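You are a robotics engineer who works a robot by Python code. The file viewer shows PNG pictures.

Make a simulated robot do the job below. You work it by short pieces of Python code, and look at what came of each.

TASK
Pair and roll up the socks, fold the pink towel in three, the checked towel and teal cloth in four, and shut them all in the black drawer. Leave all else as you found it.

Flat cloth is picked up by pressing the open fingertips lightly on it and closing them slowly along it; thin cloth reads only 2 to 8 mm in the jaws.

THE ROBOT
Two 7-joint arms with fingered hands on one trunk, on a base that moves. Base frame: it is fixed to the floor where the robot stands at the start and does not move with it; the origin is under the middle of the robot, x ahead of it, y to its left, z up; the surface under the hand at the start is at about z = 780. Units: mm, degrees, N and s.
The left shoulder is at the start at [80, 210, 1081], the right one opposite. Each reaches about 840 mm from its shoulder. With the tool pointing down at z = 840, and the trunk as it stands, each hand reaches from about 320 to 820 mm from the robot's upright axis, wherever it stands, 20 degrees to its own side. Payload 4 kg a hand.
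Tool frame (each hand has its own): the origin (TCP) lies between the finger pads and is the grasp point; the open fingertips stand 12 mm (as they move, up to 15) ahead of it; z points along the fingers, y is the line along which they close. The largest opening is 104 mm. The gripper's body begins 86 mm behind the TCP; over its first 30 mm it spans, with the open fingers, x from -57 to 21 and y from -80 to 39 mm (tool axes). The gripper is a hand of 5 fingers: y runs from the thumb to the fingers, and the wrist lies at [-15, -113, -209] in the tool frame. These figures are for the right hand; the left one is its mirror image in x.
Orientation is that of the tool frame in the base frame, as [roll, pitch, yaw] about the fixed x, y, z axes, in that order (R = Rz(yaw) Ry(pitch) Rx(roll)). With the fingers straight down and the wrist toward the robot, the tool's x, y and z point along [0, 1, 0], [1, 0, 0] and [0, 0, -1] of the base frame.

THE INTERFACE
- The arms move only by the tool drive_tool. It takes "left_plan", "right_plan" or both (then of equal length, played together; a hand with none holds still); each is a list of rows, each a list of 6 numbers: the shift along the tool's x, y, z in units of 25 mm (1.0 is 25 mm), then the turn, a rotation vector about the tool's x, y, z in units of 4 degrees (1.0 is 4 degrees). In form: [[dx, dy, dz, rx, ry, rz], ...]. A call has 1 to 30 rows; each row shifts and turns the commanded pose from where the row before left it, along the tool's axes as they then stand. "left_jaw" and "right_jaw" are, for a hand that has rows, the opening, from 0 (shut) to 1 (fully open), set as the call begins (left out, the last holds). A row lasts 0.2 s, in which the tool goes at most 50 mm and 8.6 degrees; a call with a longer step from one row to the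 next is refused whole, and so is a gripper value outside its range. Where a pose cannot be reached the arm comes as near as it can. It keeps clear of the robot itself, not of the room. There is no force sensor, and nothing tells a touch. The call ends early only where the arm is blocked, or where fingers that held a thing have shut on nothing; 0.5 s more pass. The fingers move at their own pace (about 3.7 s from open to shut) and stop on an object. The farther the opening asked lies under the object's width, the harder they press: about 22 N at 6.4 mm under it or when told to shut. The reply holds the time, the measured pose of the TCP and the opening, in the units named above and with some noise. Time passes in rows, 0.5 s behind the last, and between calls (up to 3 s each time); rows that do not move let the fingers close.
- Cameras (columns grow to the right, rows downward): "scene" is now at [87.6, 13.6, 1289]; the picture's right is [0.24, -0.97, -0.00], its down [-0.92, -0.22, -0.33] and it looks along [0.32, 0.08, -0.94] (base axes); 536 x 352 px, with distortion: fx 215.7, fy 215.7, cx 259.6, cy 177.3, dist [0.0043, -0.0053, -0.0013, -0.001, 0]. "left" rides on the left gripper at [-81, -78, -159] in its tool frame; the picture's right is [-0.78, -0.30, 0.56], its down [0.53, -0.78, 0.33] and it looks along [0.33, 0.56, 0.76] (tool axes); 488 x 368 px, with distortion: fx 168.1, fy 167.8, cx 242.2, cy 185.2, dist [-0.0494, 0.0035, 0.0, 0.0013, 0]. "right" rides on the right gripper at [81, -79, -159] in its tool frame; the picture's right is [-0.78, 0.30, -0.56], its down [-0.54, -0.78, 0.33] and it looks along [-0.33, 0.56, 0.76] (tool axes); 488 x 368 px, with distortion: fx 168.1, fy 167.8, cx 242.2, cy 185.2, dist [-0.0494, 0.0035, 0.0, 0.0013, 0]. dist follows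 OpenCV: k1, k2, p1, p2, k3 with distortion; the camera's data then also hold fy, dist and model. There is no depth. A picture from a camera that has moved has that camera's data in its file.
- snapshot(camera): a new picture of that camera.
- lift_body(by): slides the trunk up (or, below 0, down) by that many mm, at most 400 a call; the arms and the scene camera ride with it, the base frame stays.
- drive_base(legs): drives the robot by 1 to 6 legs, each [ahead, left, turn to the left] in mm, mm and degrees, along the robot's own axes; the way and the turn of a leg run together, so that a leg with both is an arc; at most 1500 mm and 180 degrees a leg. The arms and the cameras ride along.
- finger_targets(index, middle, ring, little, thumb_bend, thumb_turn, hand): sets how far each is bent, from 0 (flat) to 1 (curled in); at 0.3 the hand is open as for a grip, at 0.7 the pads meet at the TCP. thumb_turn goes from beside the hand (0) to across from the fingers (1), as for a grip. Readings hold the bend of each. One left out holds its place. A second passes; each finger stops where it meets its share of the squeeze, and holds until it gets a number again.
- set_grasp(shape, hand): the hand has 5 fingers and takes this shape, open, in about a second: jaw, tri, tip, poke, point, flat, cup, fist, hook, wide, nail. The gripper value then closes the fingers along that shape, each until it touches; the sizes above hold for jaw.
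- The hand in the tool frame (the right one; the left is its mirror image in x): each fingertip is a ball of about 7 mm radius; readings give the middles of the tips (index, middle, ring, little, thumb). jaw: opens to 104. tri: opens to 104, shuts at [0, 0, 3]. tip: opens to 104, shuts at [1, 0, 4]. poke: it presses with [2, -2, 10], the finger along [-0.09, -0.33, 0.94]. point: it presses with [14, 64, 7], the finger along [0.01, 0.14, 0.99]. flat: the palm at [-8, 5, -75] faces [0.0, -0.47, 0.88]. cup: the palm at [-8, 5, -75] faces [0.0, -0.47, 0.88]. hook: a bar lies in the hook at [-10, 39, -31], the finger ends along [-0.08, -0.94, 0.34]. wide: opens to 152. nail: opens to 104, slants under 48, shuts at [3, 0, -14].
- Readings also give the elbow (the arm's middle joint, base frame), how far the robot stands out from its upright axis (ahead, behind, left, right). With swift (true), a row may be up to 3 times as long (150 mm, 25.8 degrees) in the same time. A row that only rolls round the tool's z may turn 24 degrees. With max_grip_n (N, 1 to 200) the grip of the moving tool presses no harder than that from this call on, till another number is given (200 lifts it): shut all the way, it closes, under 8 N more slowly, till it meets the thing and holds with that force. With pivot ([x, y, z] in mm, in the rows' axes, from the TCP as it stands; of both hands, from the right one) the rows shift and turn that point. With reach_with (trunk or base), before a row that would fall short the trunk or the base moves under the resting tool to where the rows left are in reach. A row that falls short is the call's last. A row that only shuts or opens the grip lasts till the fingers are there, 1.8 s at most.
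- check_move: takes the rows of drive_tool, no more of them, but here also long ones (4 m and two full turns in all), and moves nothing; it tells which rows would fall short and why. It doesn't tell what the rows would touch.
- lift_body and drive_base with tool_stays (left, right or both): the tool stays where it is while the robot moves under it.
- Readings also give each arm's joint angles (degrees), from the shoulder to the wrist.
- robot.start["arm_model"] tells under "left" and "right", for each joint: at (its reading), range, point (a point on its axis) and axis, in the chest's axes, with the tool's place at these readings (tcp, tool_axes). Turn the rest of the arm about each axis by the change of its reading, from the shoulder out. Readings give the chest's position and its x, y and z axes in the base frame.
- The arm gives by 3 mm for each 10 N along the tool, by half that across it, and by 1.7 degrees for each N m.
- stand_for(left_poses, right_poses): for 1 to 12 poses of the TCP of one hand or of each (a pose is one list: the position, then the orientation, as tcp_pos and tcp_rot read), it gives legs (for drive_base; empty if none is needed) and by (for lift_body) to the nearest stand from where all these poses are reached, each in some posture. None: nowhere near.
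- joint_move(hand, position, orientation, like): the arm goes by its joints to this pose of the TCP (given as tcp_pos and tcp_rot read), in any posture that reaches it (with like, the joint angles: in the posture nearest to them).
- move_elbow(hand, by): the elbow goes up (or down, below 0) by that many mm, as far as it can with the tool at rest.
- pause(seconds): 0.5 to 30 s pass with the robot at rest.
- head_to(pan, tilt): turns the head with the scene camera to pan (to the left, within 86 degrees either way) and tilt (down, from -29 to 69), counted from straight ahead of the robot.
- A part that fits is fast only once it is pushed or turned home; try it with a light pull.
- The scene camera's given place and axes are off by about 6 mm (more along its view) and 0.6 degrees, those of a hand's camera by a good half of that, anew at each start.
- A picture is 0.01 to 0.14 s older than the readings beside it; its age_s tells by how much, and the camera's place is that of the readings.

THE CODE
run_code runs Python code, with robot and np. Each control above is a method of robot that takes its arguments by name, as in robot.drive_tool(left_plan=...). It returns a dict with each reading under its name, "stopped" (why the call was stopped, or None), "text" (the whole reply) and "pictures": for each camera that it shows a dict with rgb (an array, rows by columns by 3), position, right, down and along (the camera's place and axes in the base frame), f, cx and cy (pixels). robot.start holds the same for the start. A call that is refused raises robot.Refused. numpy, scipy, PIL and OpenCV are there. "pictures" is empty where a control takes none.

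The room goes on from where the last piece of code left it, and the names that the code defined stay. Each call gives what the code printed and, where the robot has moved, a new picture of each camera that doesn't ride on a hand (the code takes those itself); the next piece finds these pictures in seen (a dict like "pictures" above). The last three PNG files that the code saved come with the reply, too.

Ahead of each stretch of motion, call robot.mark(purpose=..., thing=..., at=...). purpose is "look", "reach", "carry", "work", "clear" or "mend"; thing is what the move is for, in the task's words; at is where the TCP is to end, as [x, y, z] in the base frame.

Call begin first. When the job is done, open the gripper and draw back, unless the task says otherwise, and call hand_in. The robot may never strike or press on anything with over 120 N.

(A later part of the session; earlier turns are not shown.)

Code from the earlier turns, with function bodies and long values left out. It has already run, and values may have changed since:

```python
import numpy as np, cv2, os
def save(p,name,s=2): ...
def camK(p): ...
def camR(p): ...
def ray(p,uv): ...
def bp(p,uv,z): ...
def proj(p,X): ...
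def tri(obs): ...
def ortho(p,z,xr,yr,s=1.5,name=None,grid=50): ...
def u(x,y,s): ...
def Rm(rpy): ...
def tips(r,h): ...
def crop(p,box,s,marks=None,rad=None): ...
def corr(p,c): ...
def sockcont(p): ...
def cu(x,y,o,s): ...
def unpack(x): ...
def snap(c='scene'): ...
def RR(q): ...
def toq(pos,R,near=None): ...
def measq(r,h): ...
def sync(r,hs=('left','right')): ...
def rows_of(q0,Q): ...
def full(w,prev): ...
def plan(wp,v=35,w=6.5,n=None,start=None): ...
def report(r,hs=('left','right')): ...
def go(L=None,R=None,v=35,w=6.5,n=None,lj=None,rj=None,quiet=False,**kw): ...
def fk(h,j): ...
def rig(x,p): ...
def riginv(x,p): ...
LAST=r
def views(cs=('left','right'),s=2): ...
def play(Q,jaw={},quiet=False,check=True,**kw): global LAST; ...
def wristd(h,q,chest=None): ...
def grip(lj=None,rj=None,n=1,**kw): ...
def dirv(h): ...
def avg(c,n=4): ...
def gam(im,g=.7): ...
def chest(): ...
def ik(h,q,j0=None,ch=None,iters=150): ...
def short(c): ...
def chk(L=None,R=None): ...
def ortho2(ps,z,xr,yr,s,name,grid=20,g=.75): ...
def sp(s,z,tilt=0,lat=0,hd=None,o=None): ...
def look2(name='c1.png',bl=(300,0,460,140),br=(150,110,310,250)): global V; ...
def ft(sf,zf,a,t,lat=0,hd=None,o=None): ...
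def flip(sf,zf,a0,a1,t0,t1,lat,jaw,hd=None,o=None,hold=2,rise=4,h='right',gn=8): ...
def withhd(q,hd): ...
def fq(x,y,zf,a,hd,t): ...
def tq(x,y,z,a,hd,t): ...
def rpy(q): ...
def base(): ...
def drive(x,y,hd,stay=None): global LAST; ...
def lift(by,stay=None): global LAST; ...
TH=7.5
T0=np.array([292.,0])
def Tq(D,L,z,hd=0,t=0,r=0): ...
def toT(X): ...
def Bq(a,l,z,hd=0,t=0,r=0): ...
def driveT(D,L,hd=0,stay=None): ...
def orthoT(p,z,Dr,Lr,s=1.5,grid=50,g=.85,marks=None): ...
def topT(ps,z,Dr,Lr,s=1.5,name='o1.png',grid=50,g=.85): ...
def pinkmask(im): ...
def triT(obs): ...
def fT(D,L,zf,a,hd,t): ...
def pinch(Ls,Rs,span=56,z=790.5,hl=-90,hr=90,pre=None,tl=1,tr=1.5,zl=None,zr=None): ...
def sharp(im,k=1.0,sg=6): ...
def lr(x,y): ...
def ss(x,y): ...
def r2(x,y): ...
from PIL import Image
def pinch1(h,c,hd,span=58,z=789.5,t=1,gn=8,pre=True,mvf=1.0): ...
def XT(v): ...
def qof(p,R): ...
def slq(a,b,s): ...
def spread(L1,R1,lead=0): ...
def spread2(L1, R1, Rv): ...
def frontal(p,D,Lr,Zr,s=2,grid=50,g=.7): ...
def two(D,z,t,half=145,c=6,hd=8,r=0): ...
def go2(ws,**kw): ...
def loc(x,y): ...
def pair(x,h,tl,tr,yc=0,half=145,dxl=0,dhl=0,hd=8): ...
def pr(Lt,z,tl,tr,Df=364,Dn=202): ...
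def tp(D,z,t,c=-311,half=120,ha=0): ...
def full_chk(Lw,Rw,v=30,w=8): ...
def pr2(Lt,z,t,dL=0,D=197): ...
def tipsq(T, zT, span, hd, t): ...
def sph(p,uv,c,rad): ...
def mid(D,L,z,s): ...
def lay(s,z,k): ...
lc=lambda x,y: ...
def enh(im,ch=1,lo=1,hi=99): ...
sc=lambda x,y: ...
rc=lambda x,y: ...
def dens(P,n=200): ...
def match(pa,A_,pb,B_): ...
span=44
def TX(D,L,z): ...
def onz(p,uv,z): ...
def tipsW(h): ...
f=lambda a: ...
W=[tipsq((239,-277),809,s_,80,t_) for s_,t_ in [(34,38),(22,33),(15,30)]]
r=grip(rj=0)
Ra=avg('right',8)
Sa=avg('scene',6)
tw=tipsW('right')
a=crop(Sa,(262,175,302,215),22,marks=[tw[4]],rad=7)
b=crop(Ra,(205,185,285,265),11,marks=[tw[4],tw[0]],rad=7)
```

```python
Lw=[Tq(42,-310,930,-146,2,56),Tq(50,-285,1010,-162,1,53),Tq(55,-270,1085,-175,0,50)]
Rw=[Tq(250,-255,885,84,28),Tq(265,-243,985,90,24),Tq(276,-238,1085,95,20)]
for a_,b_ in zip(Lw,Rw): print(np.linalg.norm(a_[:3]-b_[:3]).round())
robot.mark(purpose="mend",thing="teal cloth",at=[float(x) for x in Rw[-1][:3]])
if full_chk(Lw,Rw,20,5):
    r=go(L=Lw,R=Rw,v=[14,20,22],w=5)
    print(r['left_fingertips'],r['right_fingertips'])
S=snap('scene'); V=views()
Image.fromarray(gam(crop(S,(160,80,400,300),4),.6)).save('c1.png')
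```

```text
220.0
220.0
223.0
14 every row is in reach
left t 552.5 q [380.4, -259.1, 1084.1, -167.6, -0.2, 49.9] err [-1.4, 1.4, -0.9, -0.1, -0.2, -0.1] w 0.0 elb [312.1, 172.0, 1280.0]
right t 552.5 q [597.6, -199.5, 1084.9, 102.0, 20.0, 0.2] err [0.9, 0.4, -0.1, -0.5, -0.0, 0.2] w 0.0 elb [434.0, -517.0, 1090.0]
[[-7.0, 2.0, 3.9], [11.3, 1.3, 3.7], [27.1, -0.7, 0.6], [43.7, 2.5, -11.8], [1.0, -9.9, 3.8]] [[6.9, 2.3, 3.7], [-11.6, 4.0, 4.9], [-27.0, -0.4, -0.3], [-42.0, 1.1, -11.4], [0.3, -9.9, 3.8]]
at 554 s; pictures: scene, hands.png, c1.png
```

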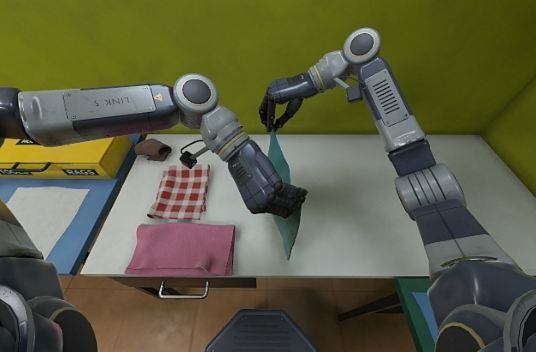

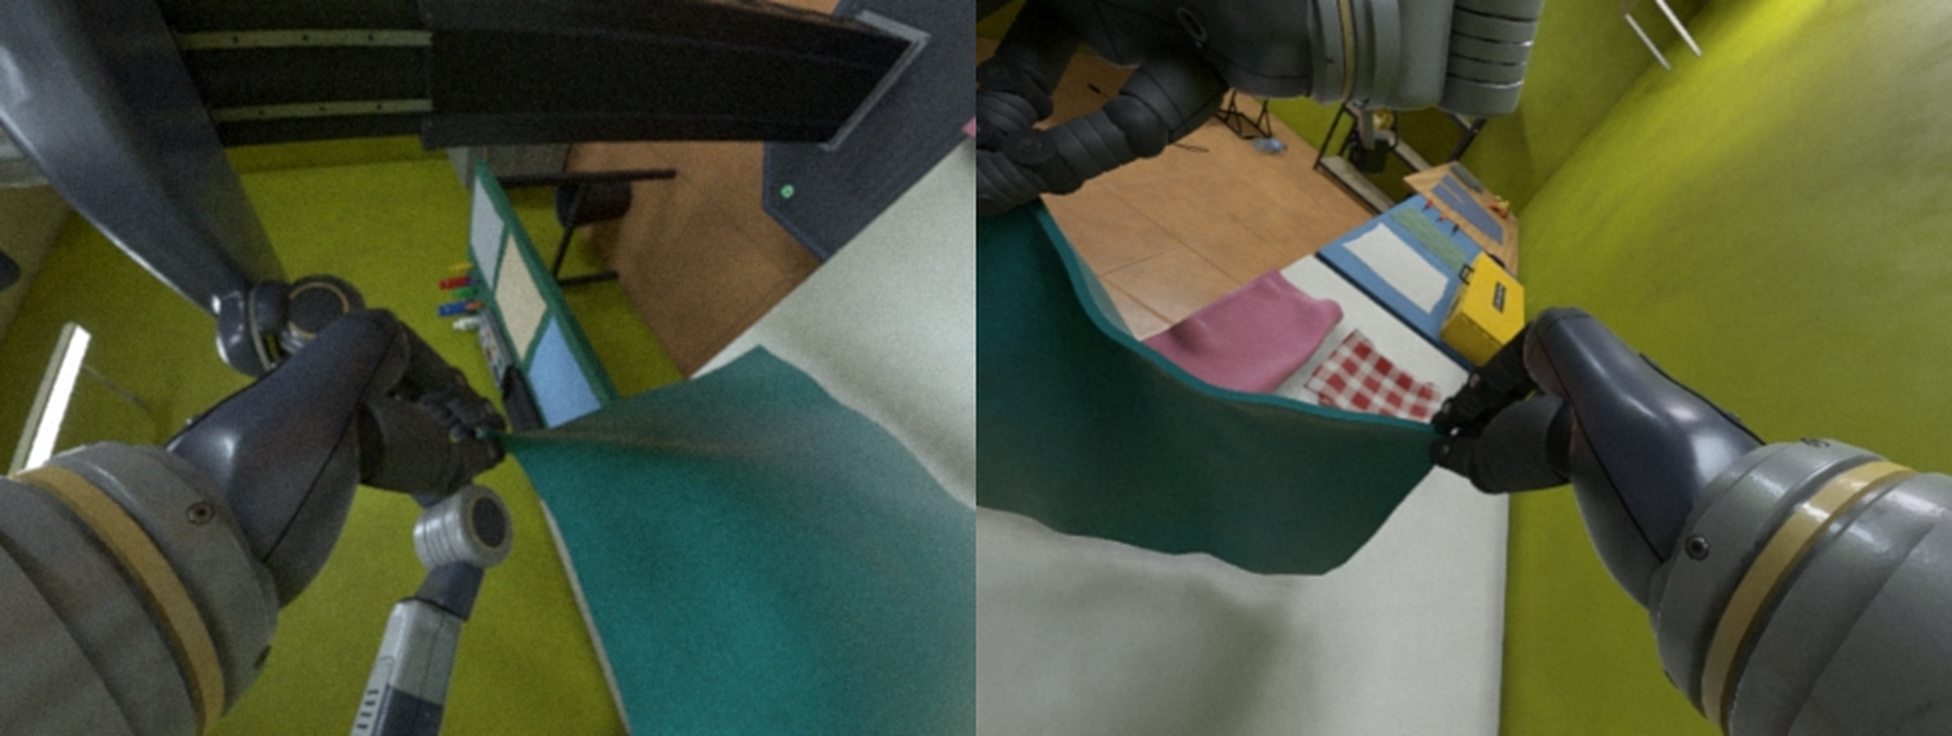

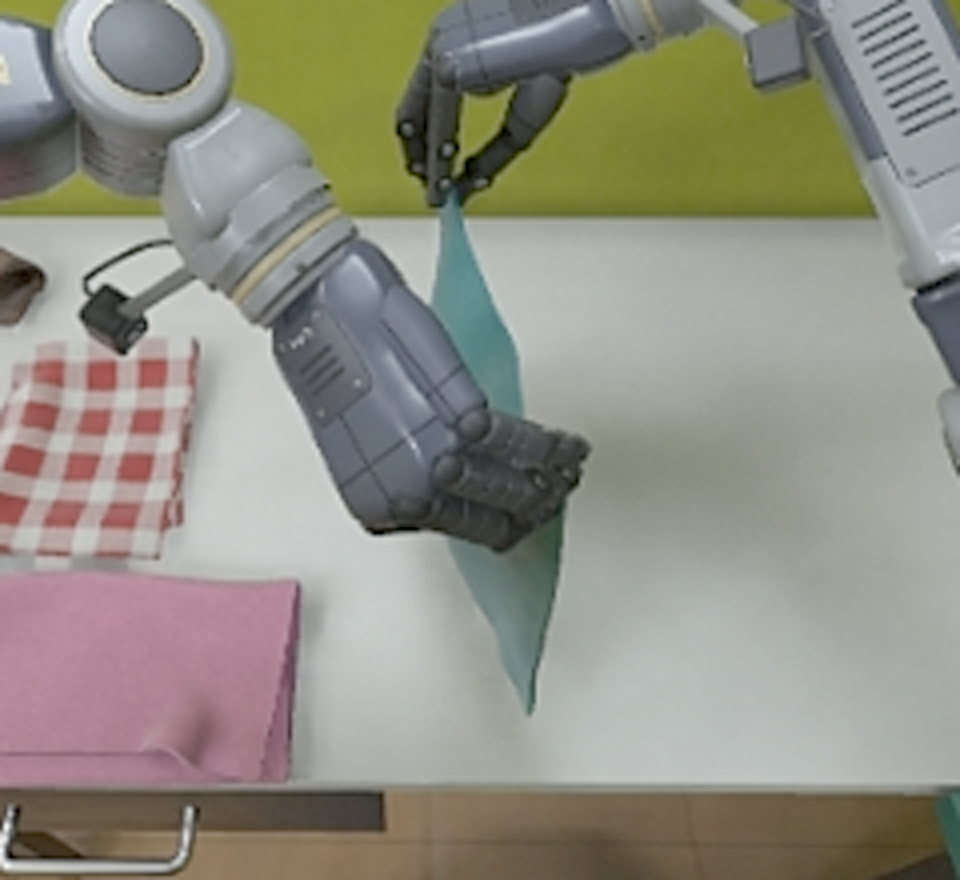

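```python
Ra=avg('right',6); Sa=avg('scene',4); La=avg('left',6)
Image.fromarray(gam(crop(Ra,(0,60,280,320),4),.45)).save('c1.png')
Image.fromarray(gam(crop(La,(220,140,488,368),4),.45)).save('c2.png')
Image.fromarray(gam(crop(Sa,(240,110,330,280),6),.5)).save('c3.png')
```

```text
at 556 s; pictures: c1.png, c2.png, c3.png
```

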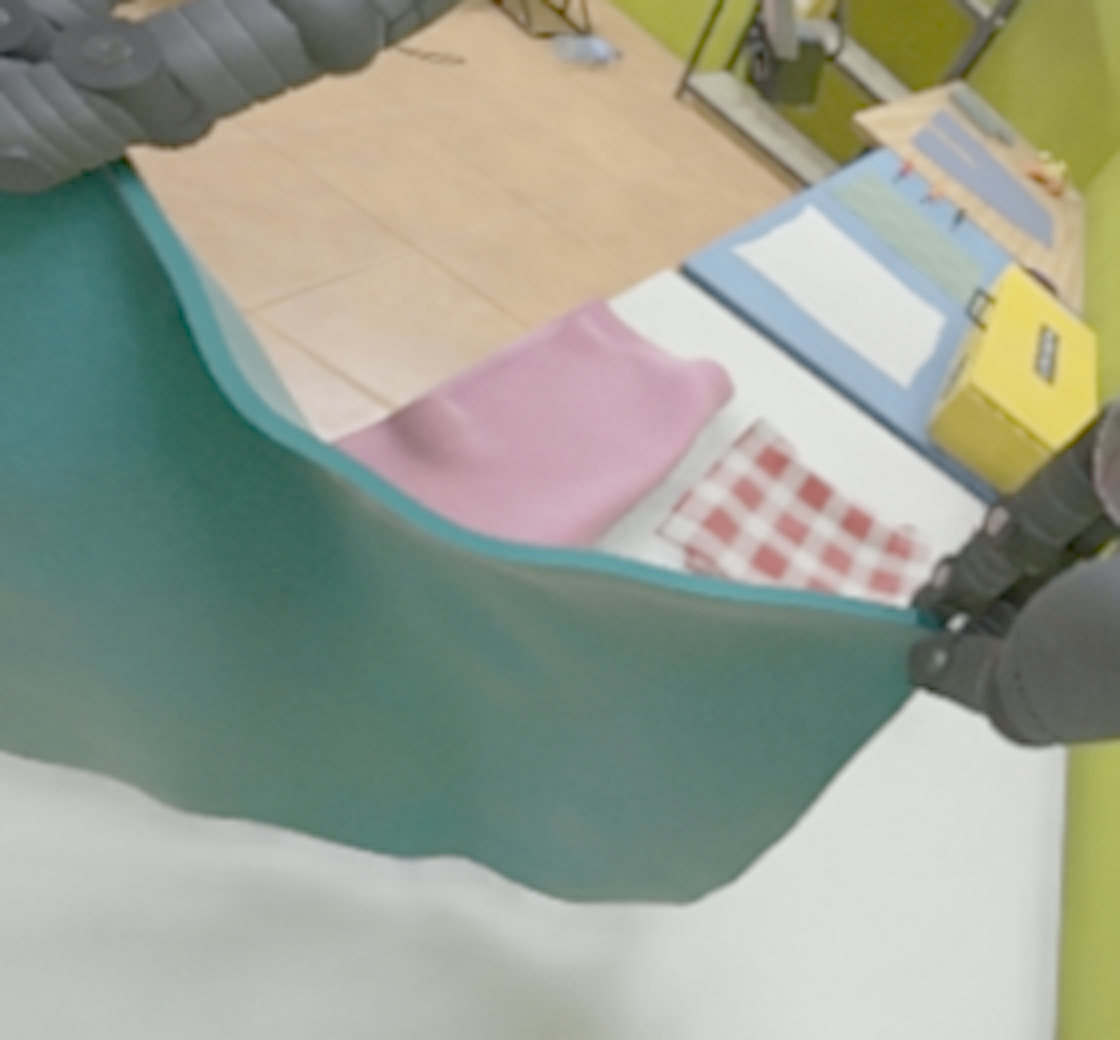

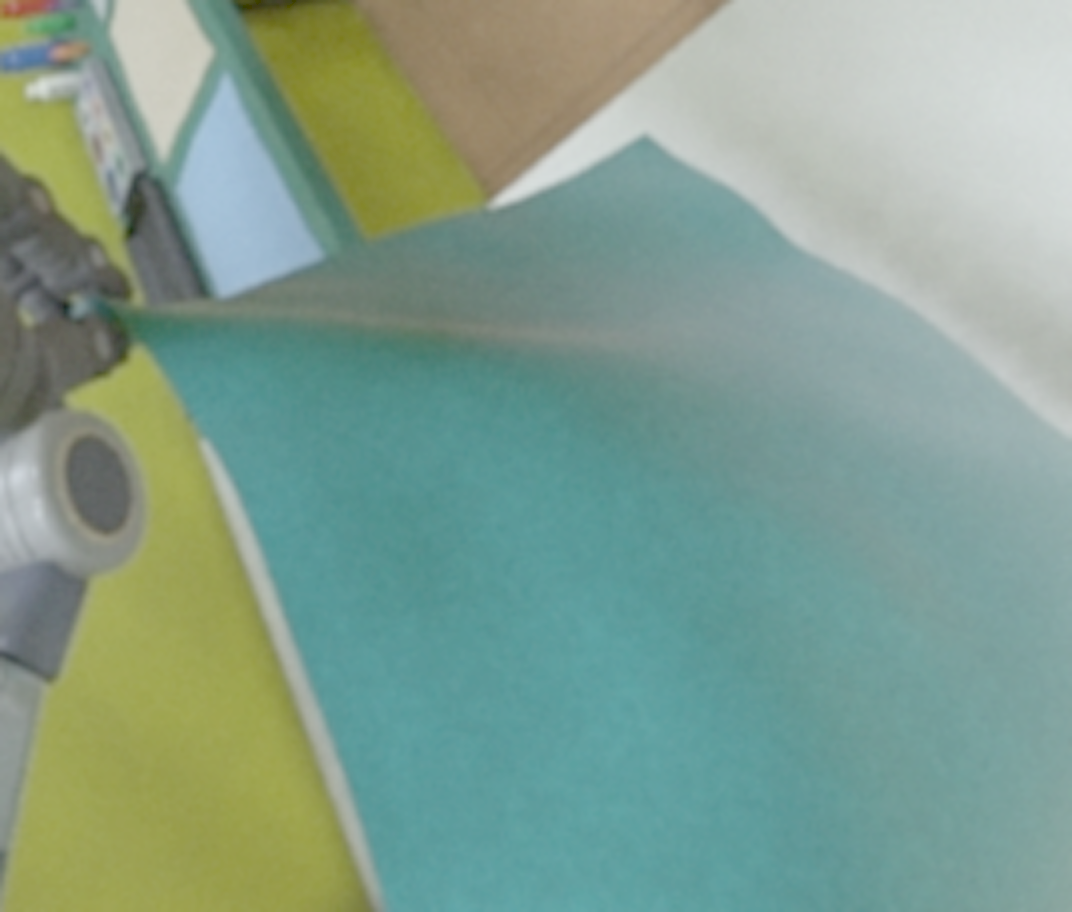

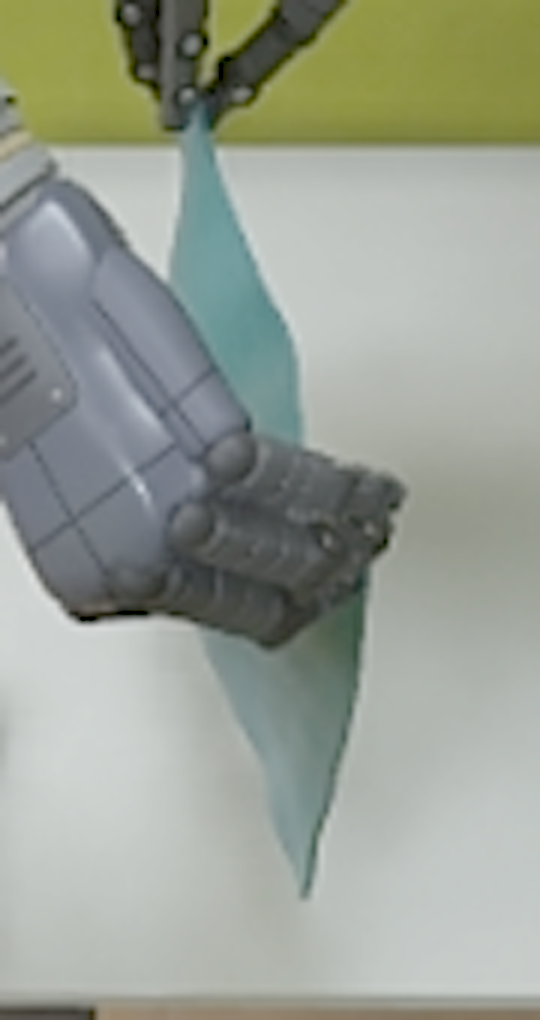

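```python
print('near bottom',triT([(Sa,cu(305,898,(240,110),6)),(La,cu(647,134,(220,140),4))]))
def sideT(p,L0,L1,Dr,Zr,s=2,g=.5):
    Zs=np.arange(Zr[1],Zr[0],-1/s); Ds=np.arange(Dr[0],Dr[1],1/s); DD,ZZ=np.meshgrid(Ds,Zs)
    LL=L0+(L1-L0)*(DD-Dr[0])/(Dr[1]-Dr[0])
    XY=T0+DD.reshape(-1,1)*dirv(TH)+LL.reshape(-1,1)*dirv(TH+90)
    uv=proj(p,np.c_[XY,ZZ.ravel()]).astype(np.float32)
    im=gam(cv2.remap(p['rgb'],uv[:,0].reshape(ZZ.shape),uv[:,1].reshape(ZZ.shape),cv2.INTER_CUBIC),g); ov=im.copy()
    for x in range(int(np.ceil(Zr[0]/50))*50,Zr[1],50): r_=int((Zr[1]-x)*s); cv2.line(ov,(0,r_),(im.shape[1],r_),(0,0,255),1); cv2.putText(im,str(x),(2,r_-2),0,.42,(255,255,0),1)
    for x in range(int(np.ceil(Dr[0]/50))*50,Dr[1],50): c=int((x-Dr[0])*s); cv2.line(ov,(c,0),(c,im.shape[0]),(0,0,255),1); cv2.putText(im,str(x),(c+2,12),0,.42,(255,255,0),1)
    return cv2.addWeighted(ov,.25,im,.75,0)
Image.fromarray(np.hstack([sideT(Ra,-278,-227,(0,350),(760,1120),2.4),sideT(La,-278,-227,(0,350),(760,1120),2.4)])).save('c1.png')
```

```text
near bottom (array([  33.4, -296.6,  817. ]), array([0.2, 0.4]))
at 556 s; pictures: c1.png
```

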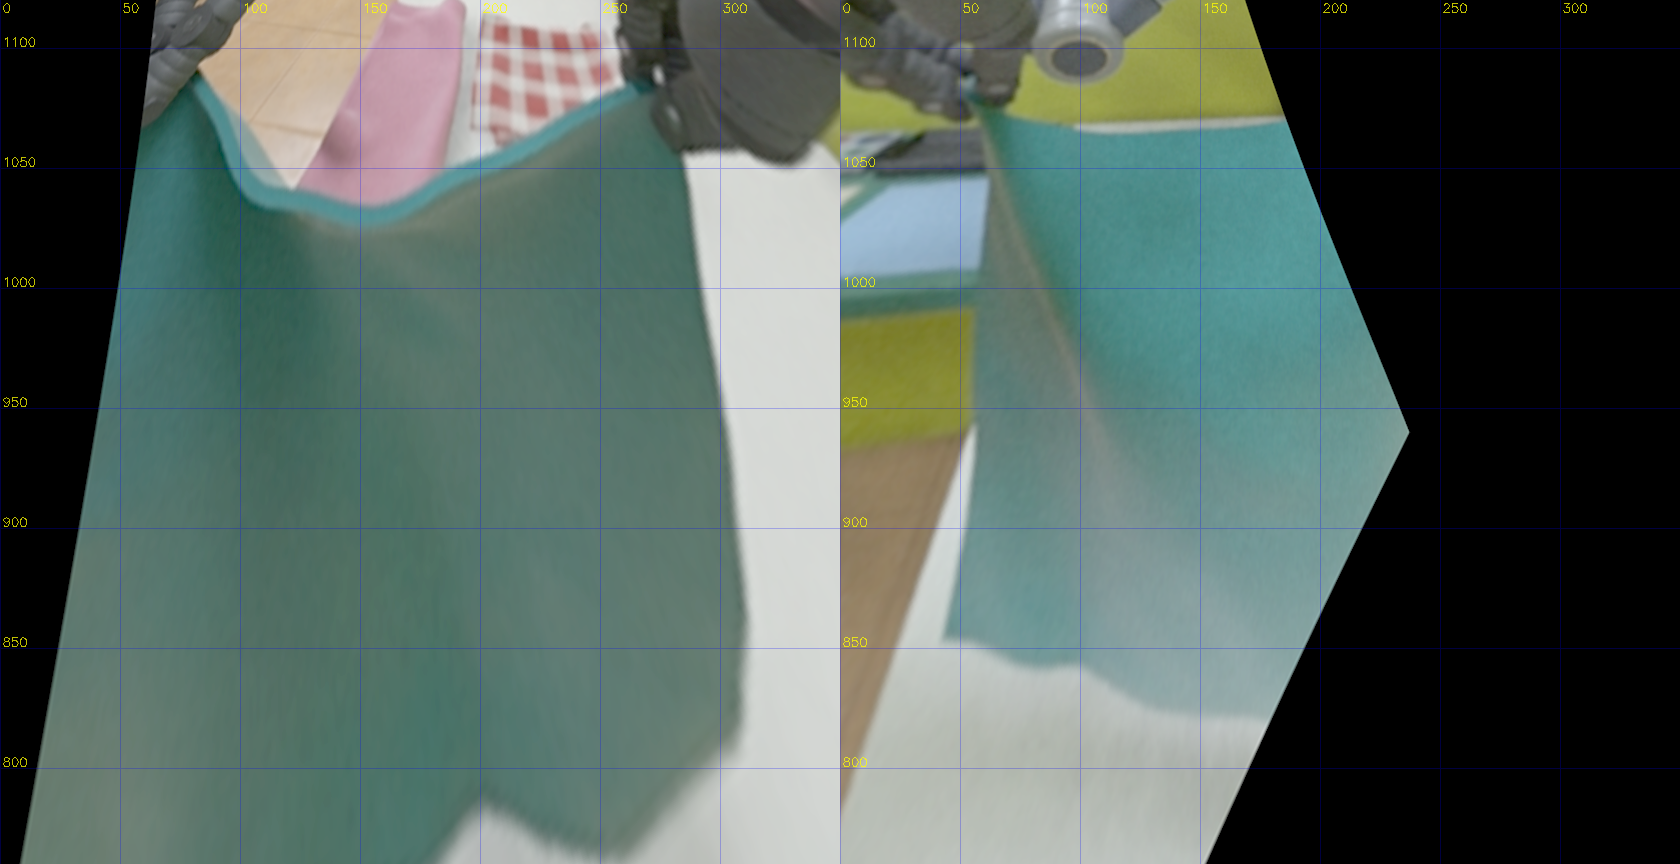

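```python
def pairD(L,z,t,hl=-185,rl=50,Dl=-14,Dr=227,dL=0,tl=0,dz=0):
    return Tq(Dl,L+dL,z+dz,hl,tl,rl),Tq(Dr,L,z,90,t)
P=[pairD(-238,1082,22,-180,Dl=8,Dr=244),pairD(-240,1072,22,-183,Dl=-8,Dr=233),pairD(-265,1050,25),pairD(-297,1035,25),pairD(-345,1000,22),pairD(-398,957,15),pairD(-432,922,8)]
P2=[pairD(-410,895,-8),pairD(-360,860,-22),pairD(-305,812,-30)]
Lw=[p[0] for p in P]; Rw=[p[1] for p in P]
print(full_chk(Lw+[p[0] for p in P2],Rw+[p[1] for p in P2],20,5))
j=np.array(LAST['left_joint angles']); 
for q in Lw+[p[0] for p in P2]:
    j,e,pts=ik('left',q,j0=j); print(j.round(),round(e,1))
j=np.array(LAST['right_joint angles']); 
for q in Rw+[p[1] for p in P2]:
    j,e,pts=ik('right',q,j0=j); print(j.round(),round(e,1))
```

```text
26 every row is in reach
True
[ 40. 106. -95. 108. -15.  66.  30.] 0.0
[ 39. 105. -96. 110. -17.  66.  29.] 0.0
[ 32. 100. -98. 108. -22.  63.  30.] 0.0
[ 26.  97. -99. 105. -25.  60.  33.] 0.0
[  16.   91. -101.   99.  -31.   55.   35.] 0.0
[   5.   83. -102.   89.  -36.   53.   35.] 0.0
[  -2.   78. -103.   81.  -39.   52.   33.] 0.0
[   2.   74. -105.   82.  -41.   52.   30.] 0.0
[  11.   70. -109.   86.  -44.   53.   24.] 0.0
[  21.   65. -116.   86.  -47.   55.   16.] 0.0
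[ 23.  65. -41.  76.  95. -88. -48.] 0.0
[ 24.  62. -41.  79.  94. -88. -47.] 0.0
[ 28.  56. -40.  81.  95. -90. -52.] 0.0
[ 31.  54. -38.  80.  95. -93. -56.] 0.0
[ 35.  51. -38.  77.  92. -99. -63.] 0.0
[  39.   50.  -38.   74.   85. -104.  -70.] 0.0
[  40.   49.  -39.   72.   78. -105.  -75.] 0.0
[  34.   48.  -44.   78.   63. -104.  -68.] 0.0
[  24.   48.  -50.   77.   50. -101.  -58.] 0.0
[ 12.  48. -55.  69.  43. -95. -51.] 0.0
at 556 s; pictures: scene
```

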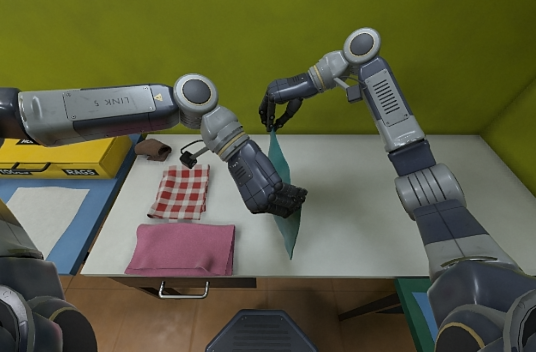

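```python
hl=-192
P=[pairD(-238,1082,22,-183,Dl=8,Dr=244),pairD(-240,1072,22,-188,Dl=-8,Dr=233),pairD(-265,1050,25,hl),pairD(-297,1035,25,hl),pairD(-345,1000,22,hl),pairD(-398,957,15,hl),pairD(-432,922,8,hl)]
Lw=[p[0] for p in P]; Rw=[p[1] for p in P]
robot.mark(purpose="work",thing="teal cloth",at=[float(x) for x in Rw[-1][:3]])
r=go(L=Lw,R=Rw,v=[14,8,11,13,16,18,16],w=5)
print(r['left_fingertips'],r['right_fingertips'])
Sa=avg('scene',3); V=views(); Ra=V['right']; La=V['left']
Image.fromarray(gam(crop(Sa,(220,130,420,310),5),.6)).save('c1.png')
topT([Sa,Ra,La],781,(-80,300),(-520,-200),1.9,'o1.png',g=.55)
```

```text
left t 562.1 q [334.3, -429.5, 921.1, -184.5, -0.2, 49.9] err [-0.2, 0.6, -0.9, 0.0, -0.2, -0.1] w 0.0 elb [404.0, -4.0, 1156.0]
right t 562.1 q [573.4, -398.4, 921.4, 97.0, 8.0, 0.2] err [-0.0, 0.3, -0.6, -0.5, -0.0, 0.2] w 0.0 elb [332.0, -606.0, 1005.0]
[[-7.0, 2.0, 3.9], [11.3, 1.3, 3.7], [27.1, -0.7, 0.6], [43.7, 2.5, -11.8], [1.0, -9.9, 3.8]] [[6.9, 2.3, 3.7], [-10.5, 2.7, 4.1], [-27.0, -0.4, -0.3], [-42.0, 1.1, -11.4], [0.3, -9.9, 3.8]]
at 562 s; pictures: scene, hands.png, c1.png, o1.png
```

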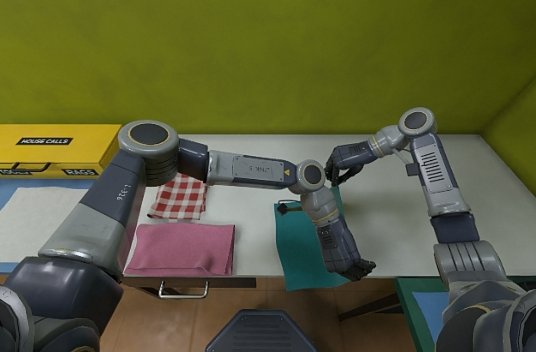

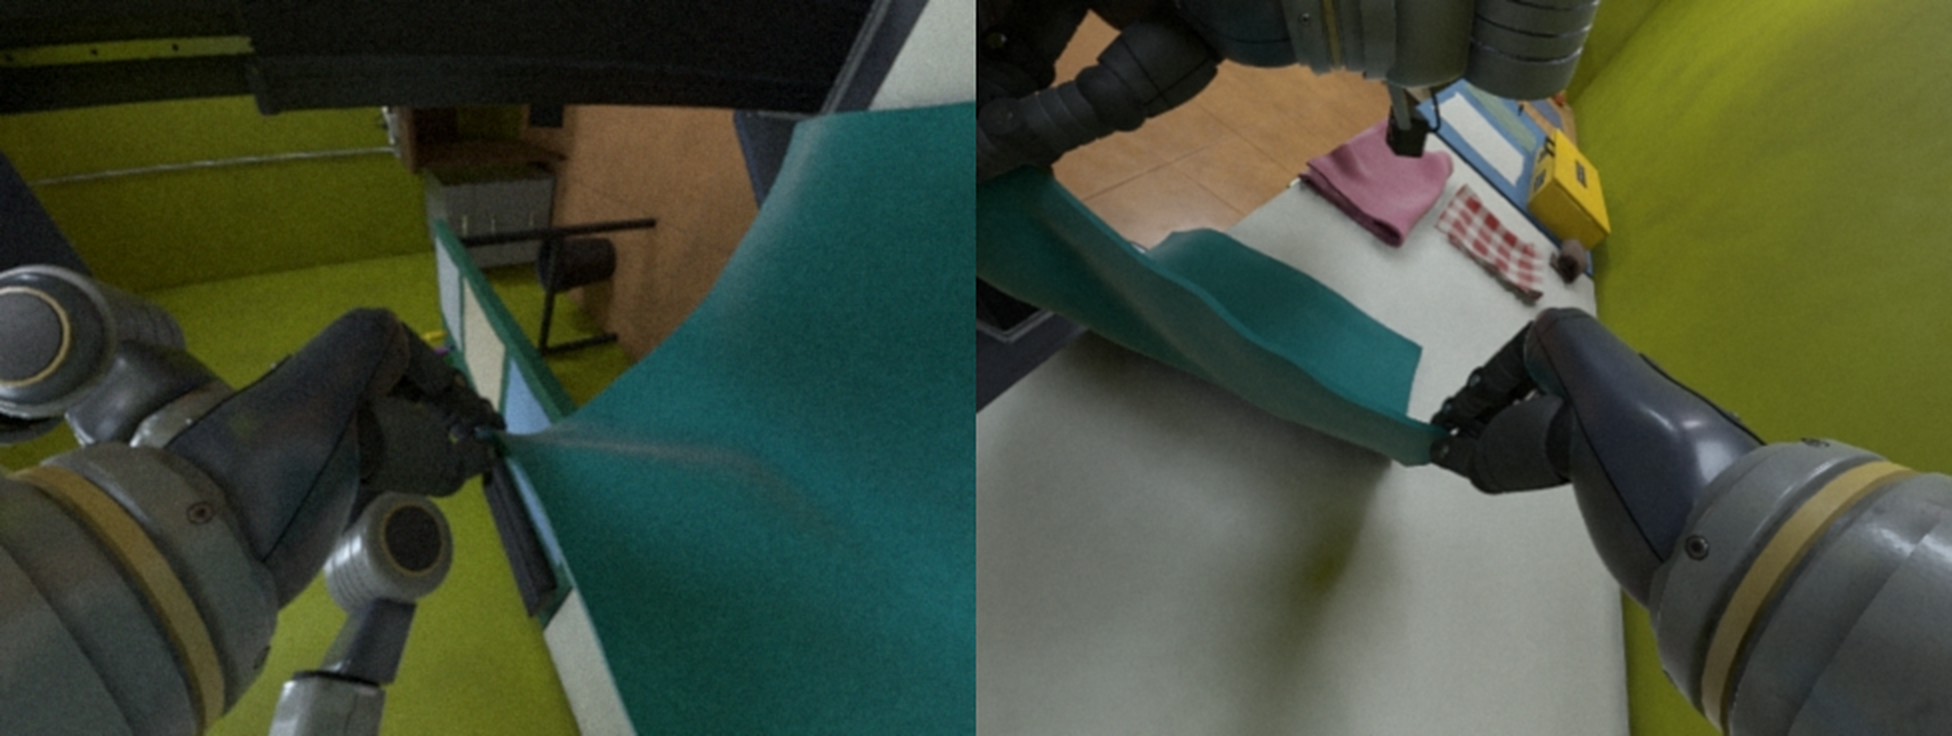

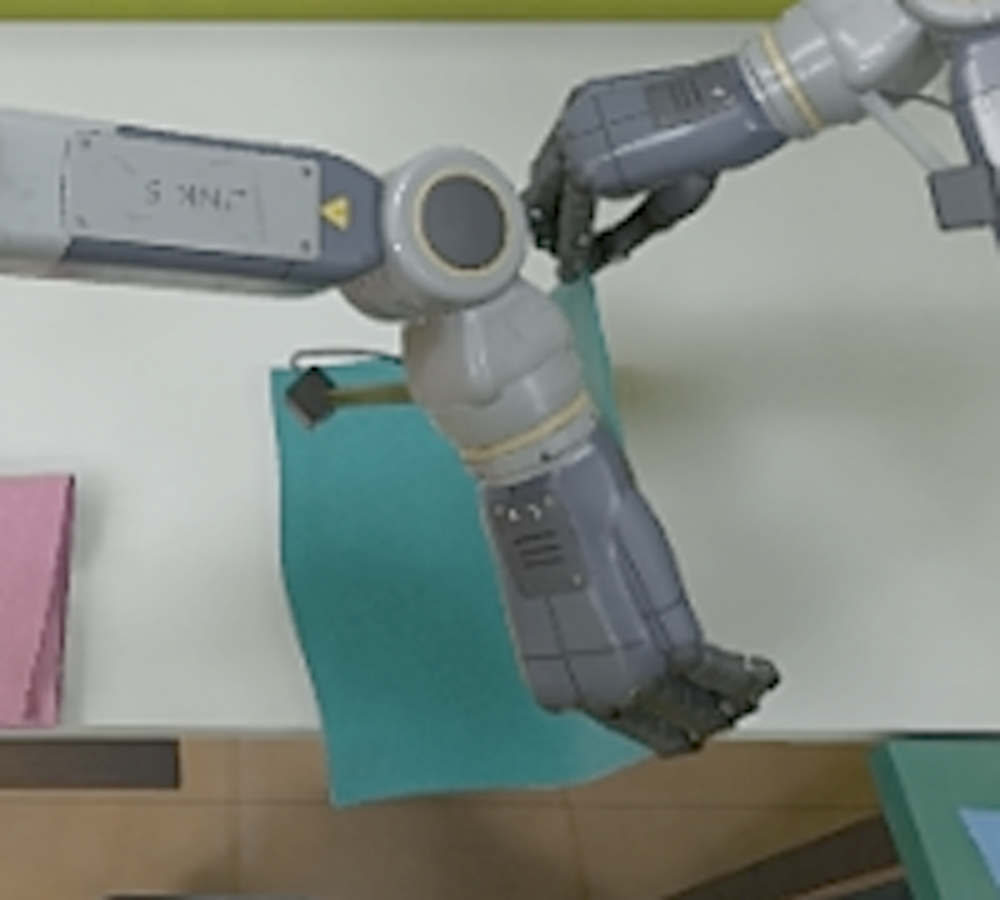

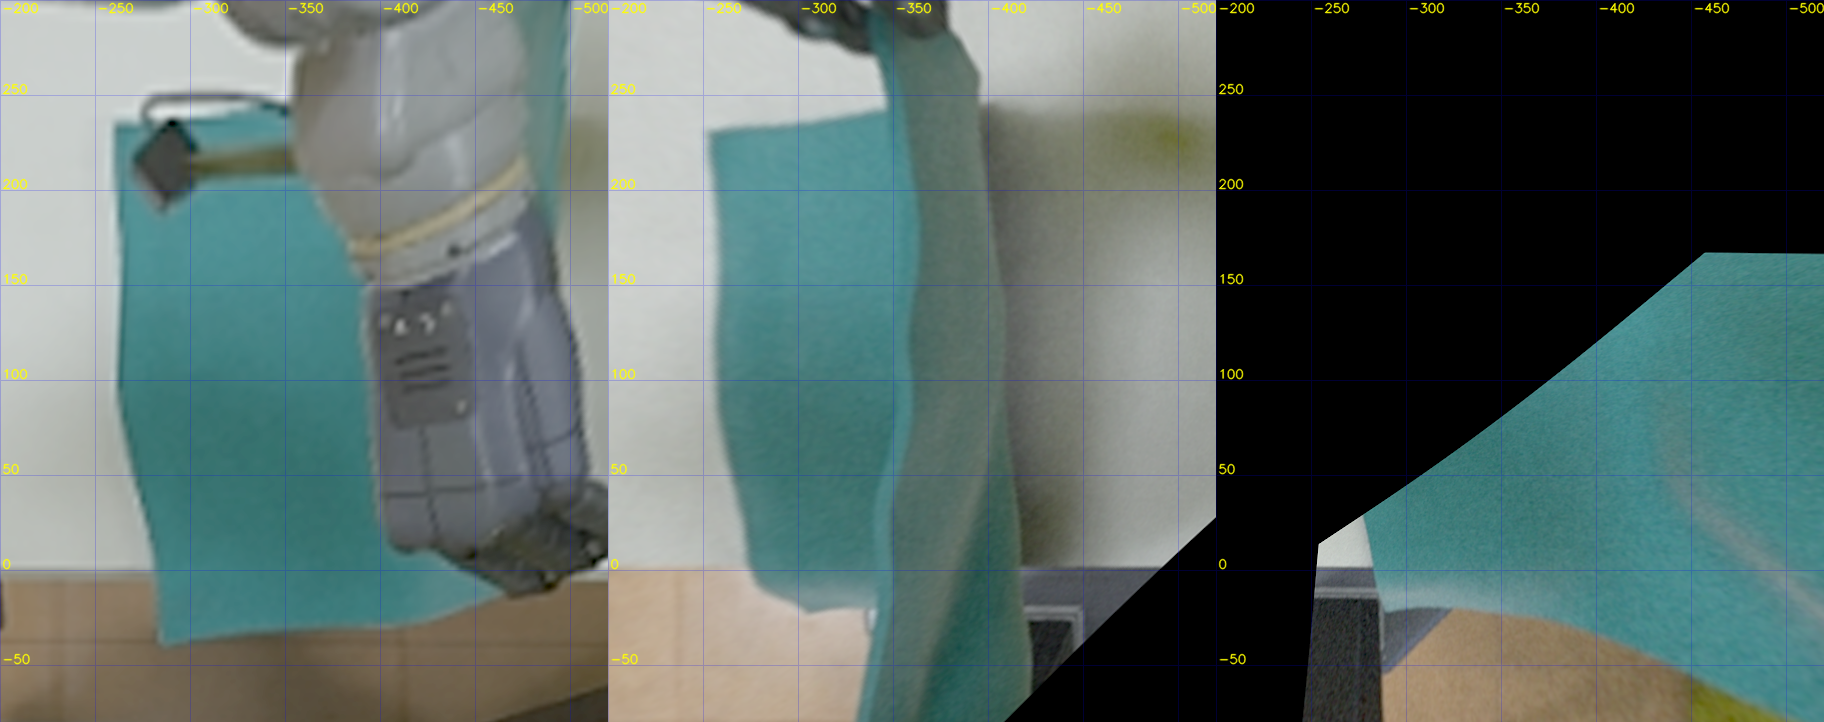

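```python
Lw=[Tq(-17,-412,898,-192,-6,53),Tq(-22,-362,862,-192,-20,60),Tq(-26,-318,826,-192,-32,65),Tq(-28,-302,808,-192,-35,65)]
Rw=[Tq(224,-402,900,91,-4),Tq(218,-345,864,93,-18),Tq(213,-296,826,95,-27),Tq(211,-277,807,95,-30)]
print([np.linalg.norm(a_[:3]-b_[:3]).round() for a_,b_ in zip(Lw,Rw)])
robot.mark(purpose="work",thing="teal cloth",at=[float(x) for x in Rw[-1][:3]])
if full_chk(Lw,Rw,18,5):
    r=go(L=Lw,R=Rw,v=[16,18,16,10],w=5)
    print(r['left_fingertips'],r['right_fingertips'])
Sa=avg('scene',4); V=views(); Ra=V['right']; La=V['left']
Image.fromarray(gam(crop(Sa,(220,150,400,310),6),.6)).save('c1.png')
topT([Sa,Ra,La],785,(-80,300),(-520,-200),1.9,'o1.png',g=.55)
```

```text
[np.float64(241.0), np.float64(241.0), np.float64(240.0), np.float64(240.0)]
12 every row is in reach
left t 566.0 q [304.4, -302.4, 806.5, -184.5, -35.4, 64.9] err [0.7, 0.7, -1.5, -0.0, -0.4, -0.1] w 0.0 elb [333.0, 141.0, 1099.0]
right t 566.0 q [538.3, -247.0, 806.3, 102.2, -30.1, -0.1] err [0.9, 0.1, -0.7, -0.3, -0.1, -0.1] w 0.0 elb [399.0, -497.0, 1018.0]
[[-7.0, 2.0, 3.9], [11.3, 1.3, 3.7], [27.1, -0.7, 0.6], [43.7, 2.5, -11.8], [1.0, -10.7, 3.5]] [[6.9, 2.3, 3.7], [-10.5, 2.7, 4.1], [-27.0, -0.4, -0.3], [-42.0, 1.1, -11.4], [0.3, -9.9, 3.8]]
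at 566 s; pictures: scene, hands.png, c1.png, o1.png
```

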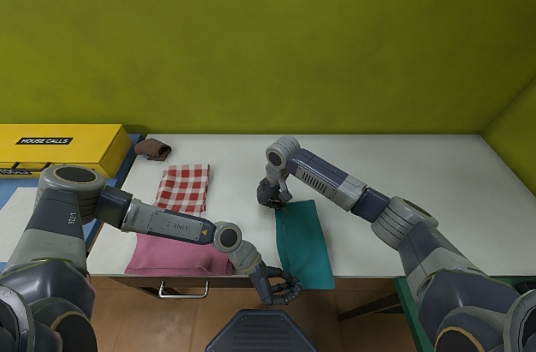

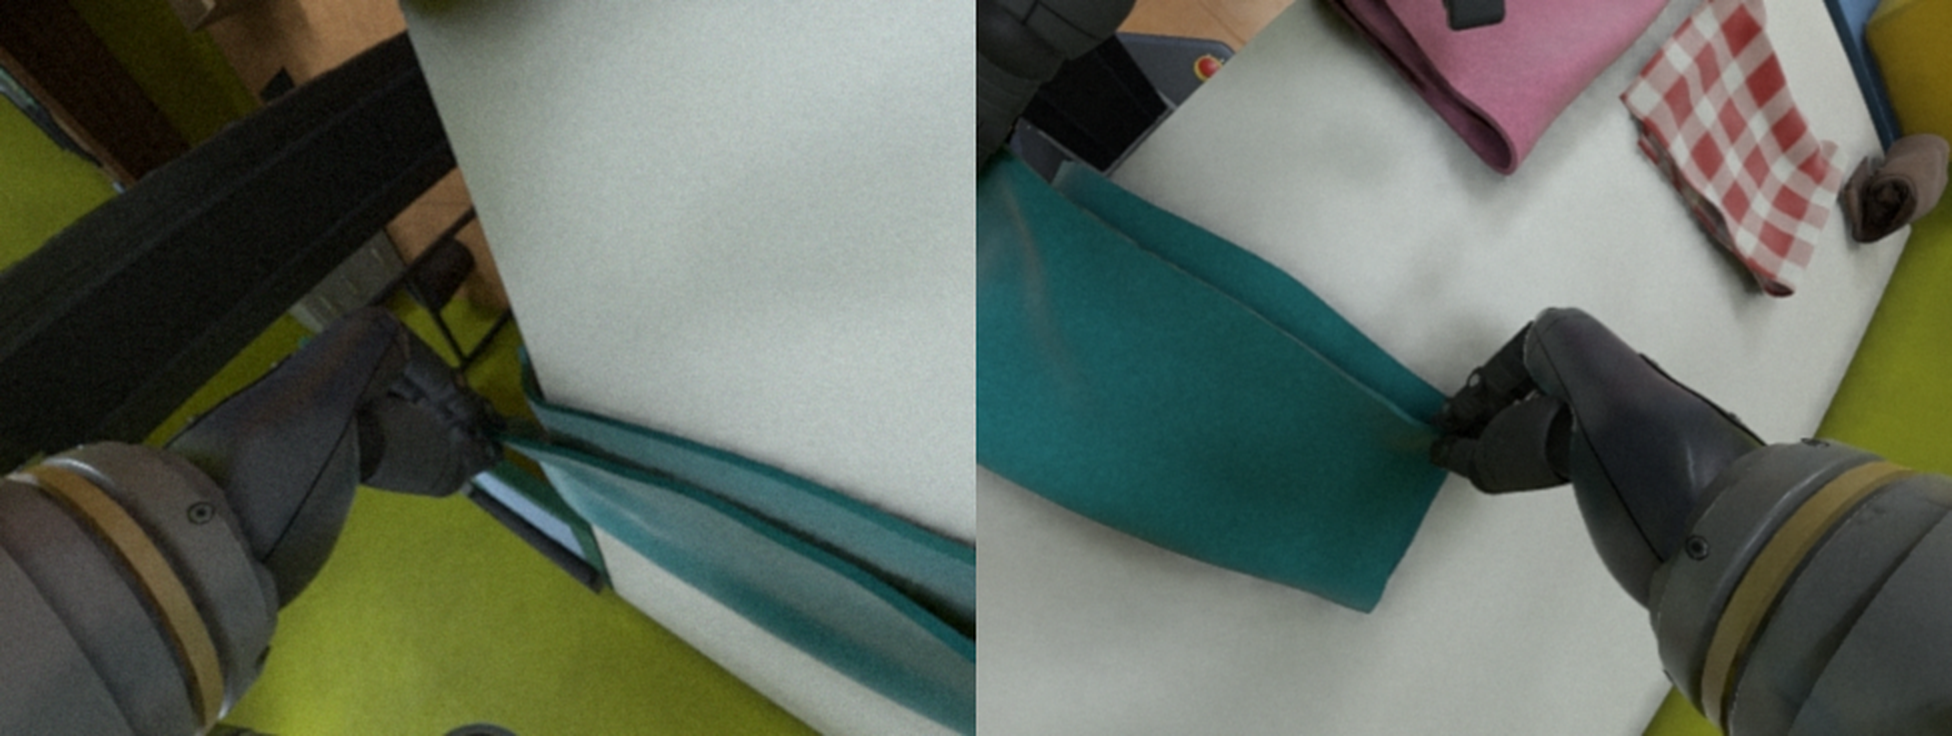

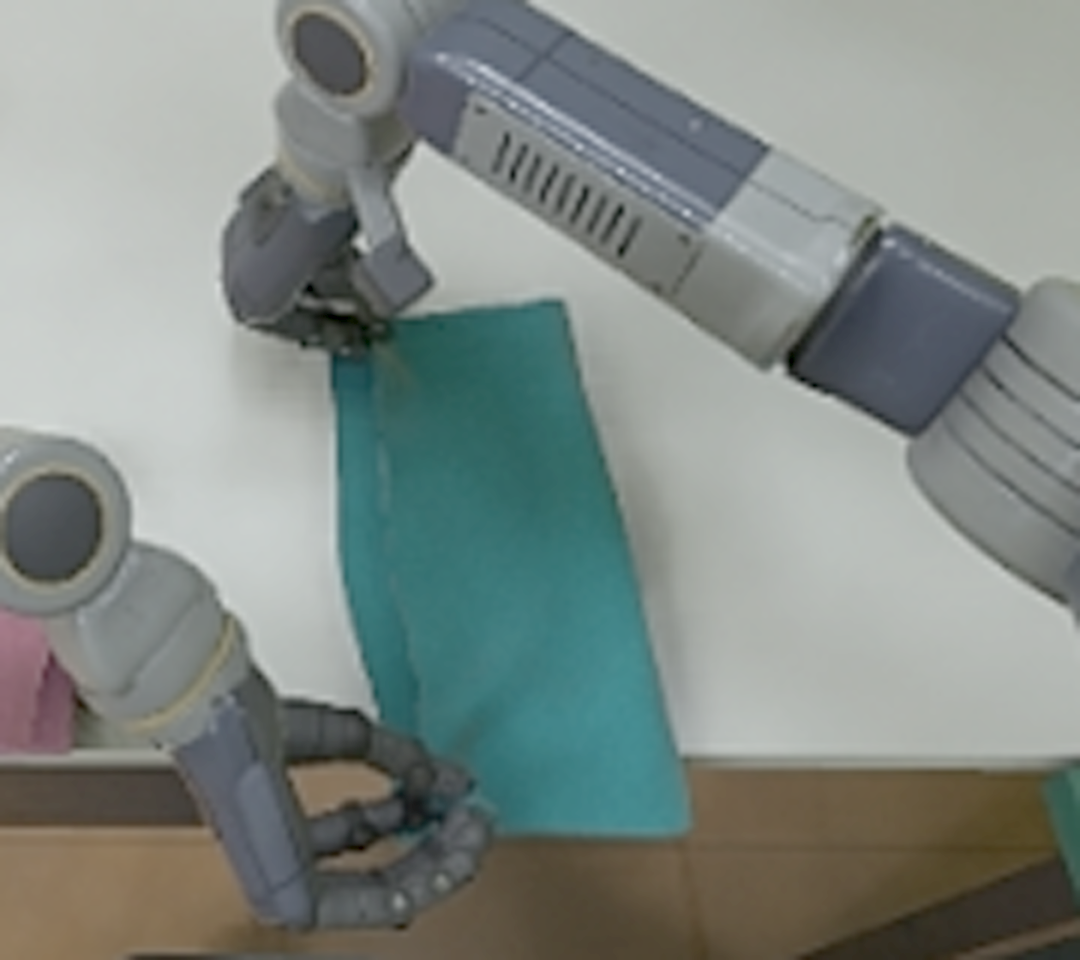

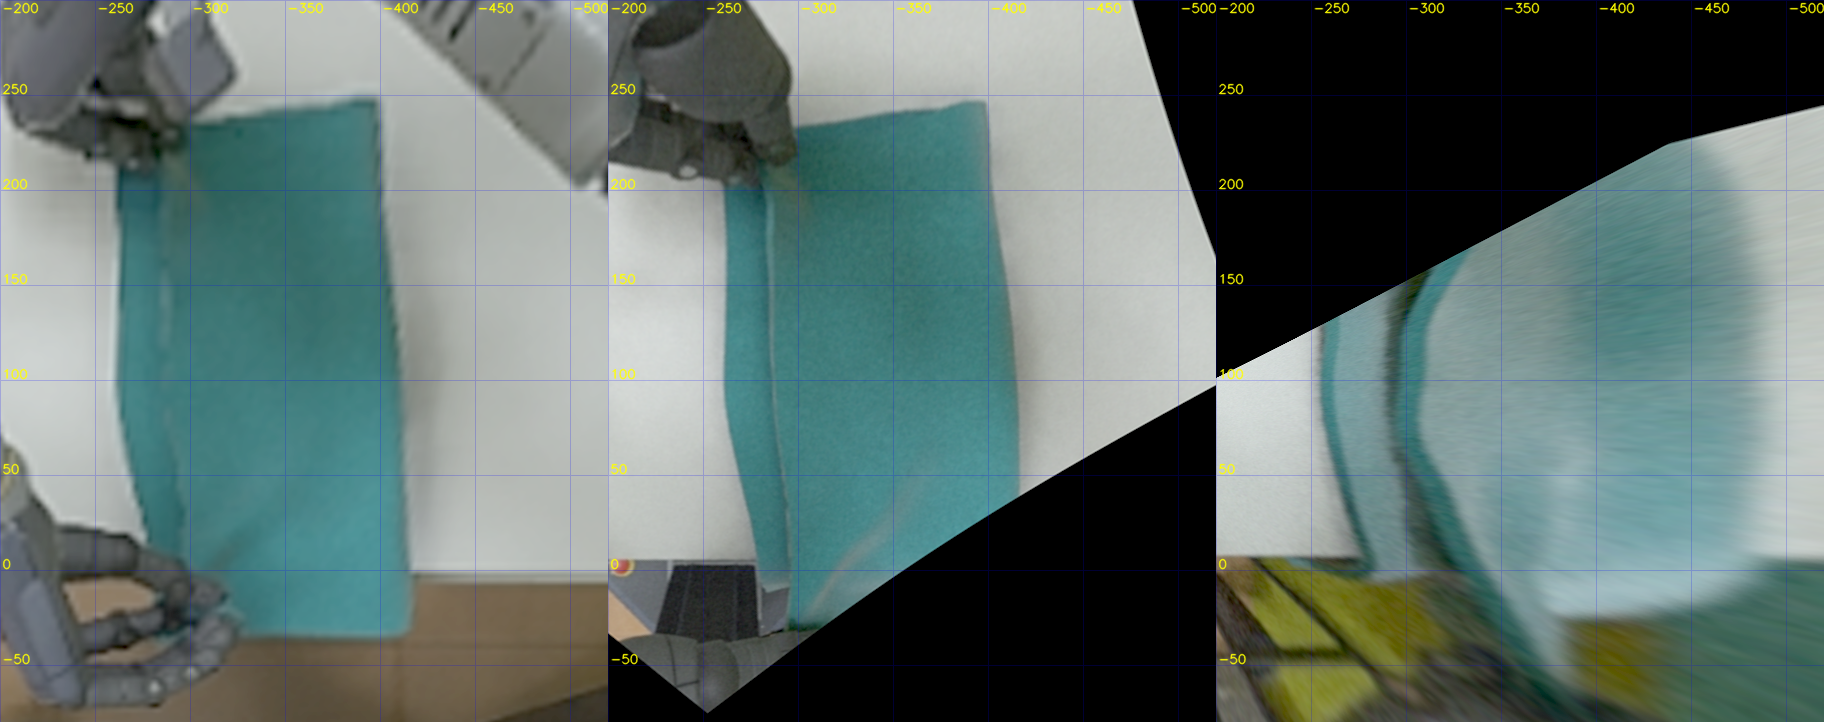

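```python
r=go(L=Tq(-28,-286,803,-192,-35,65),R=Tq(211,-262,804,95,-30),n=3,quiet=True)
robot.mark(purpose="clear",thing="teal cloth",at=[float(x) for x in Tq(205,-225,870)[:3]])
r=go(L=Tq(-31,-282,805,-192,-35,65),R=Tq(211,-257,808,95,-30),n=5,lj=.22,rj=.22,quiet=True)
r=go(L=[Tq(-40,-255,815,-190,-32,63),Tq(-40,-215,880,-175,-15,52)],R=[Tq(211,-236,814,95,-28),Tq(205,-225,870,88,-15)],v=[12,25],w=6)
Sa=avg('scene',4); V=views(); Ra=V['right']; La=V['left']
Image.fromarray(gam(crop(Sa,(220,150,400,310),6),.6)).save('c1.png')
topT([Sa,Ra,La],787,(-80,300),(-480,-200),2.1,'o1.png',g=.55)
```

```text
left t 570.5 q [279.9, -217.6, 877.8, -167.5, -15.2, 52.1] err [-0.5, 0.8, -2.2, 0.0, -0.2, 0.1] w 22.4 elb [295.0, 202.0, 1207.0]
right t 570.5 q [525.1, -195.8, 869.7, 95.4, -14.8, 0.0] err [0.5, 0.5, -0.3, -0.1, 0.2, 0.0] w 24.1 elb [397.0, -499.0, 1016.0]
at 570 s; pictures: scene, hands.png, c1.png, o1.png
```

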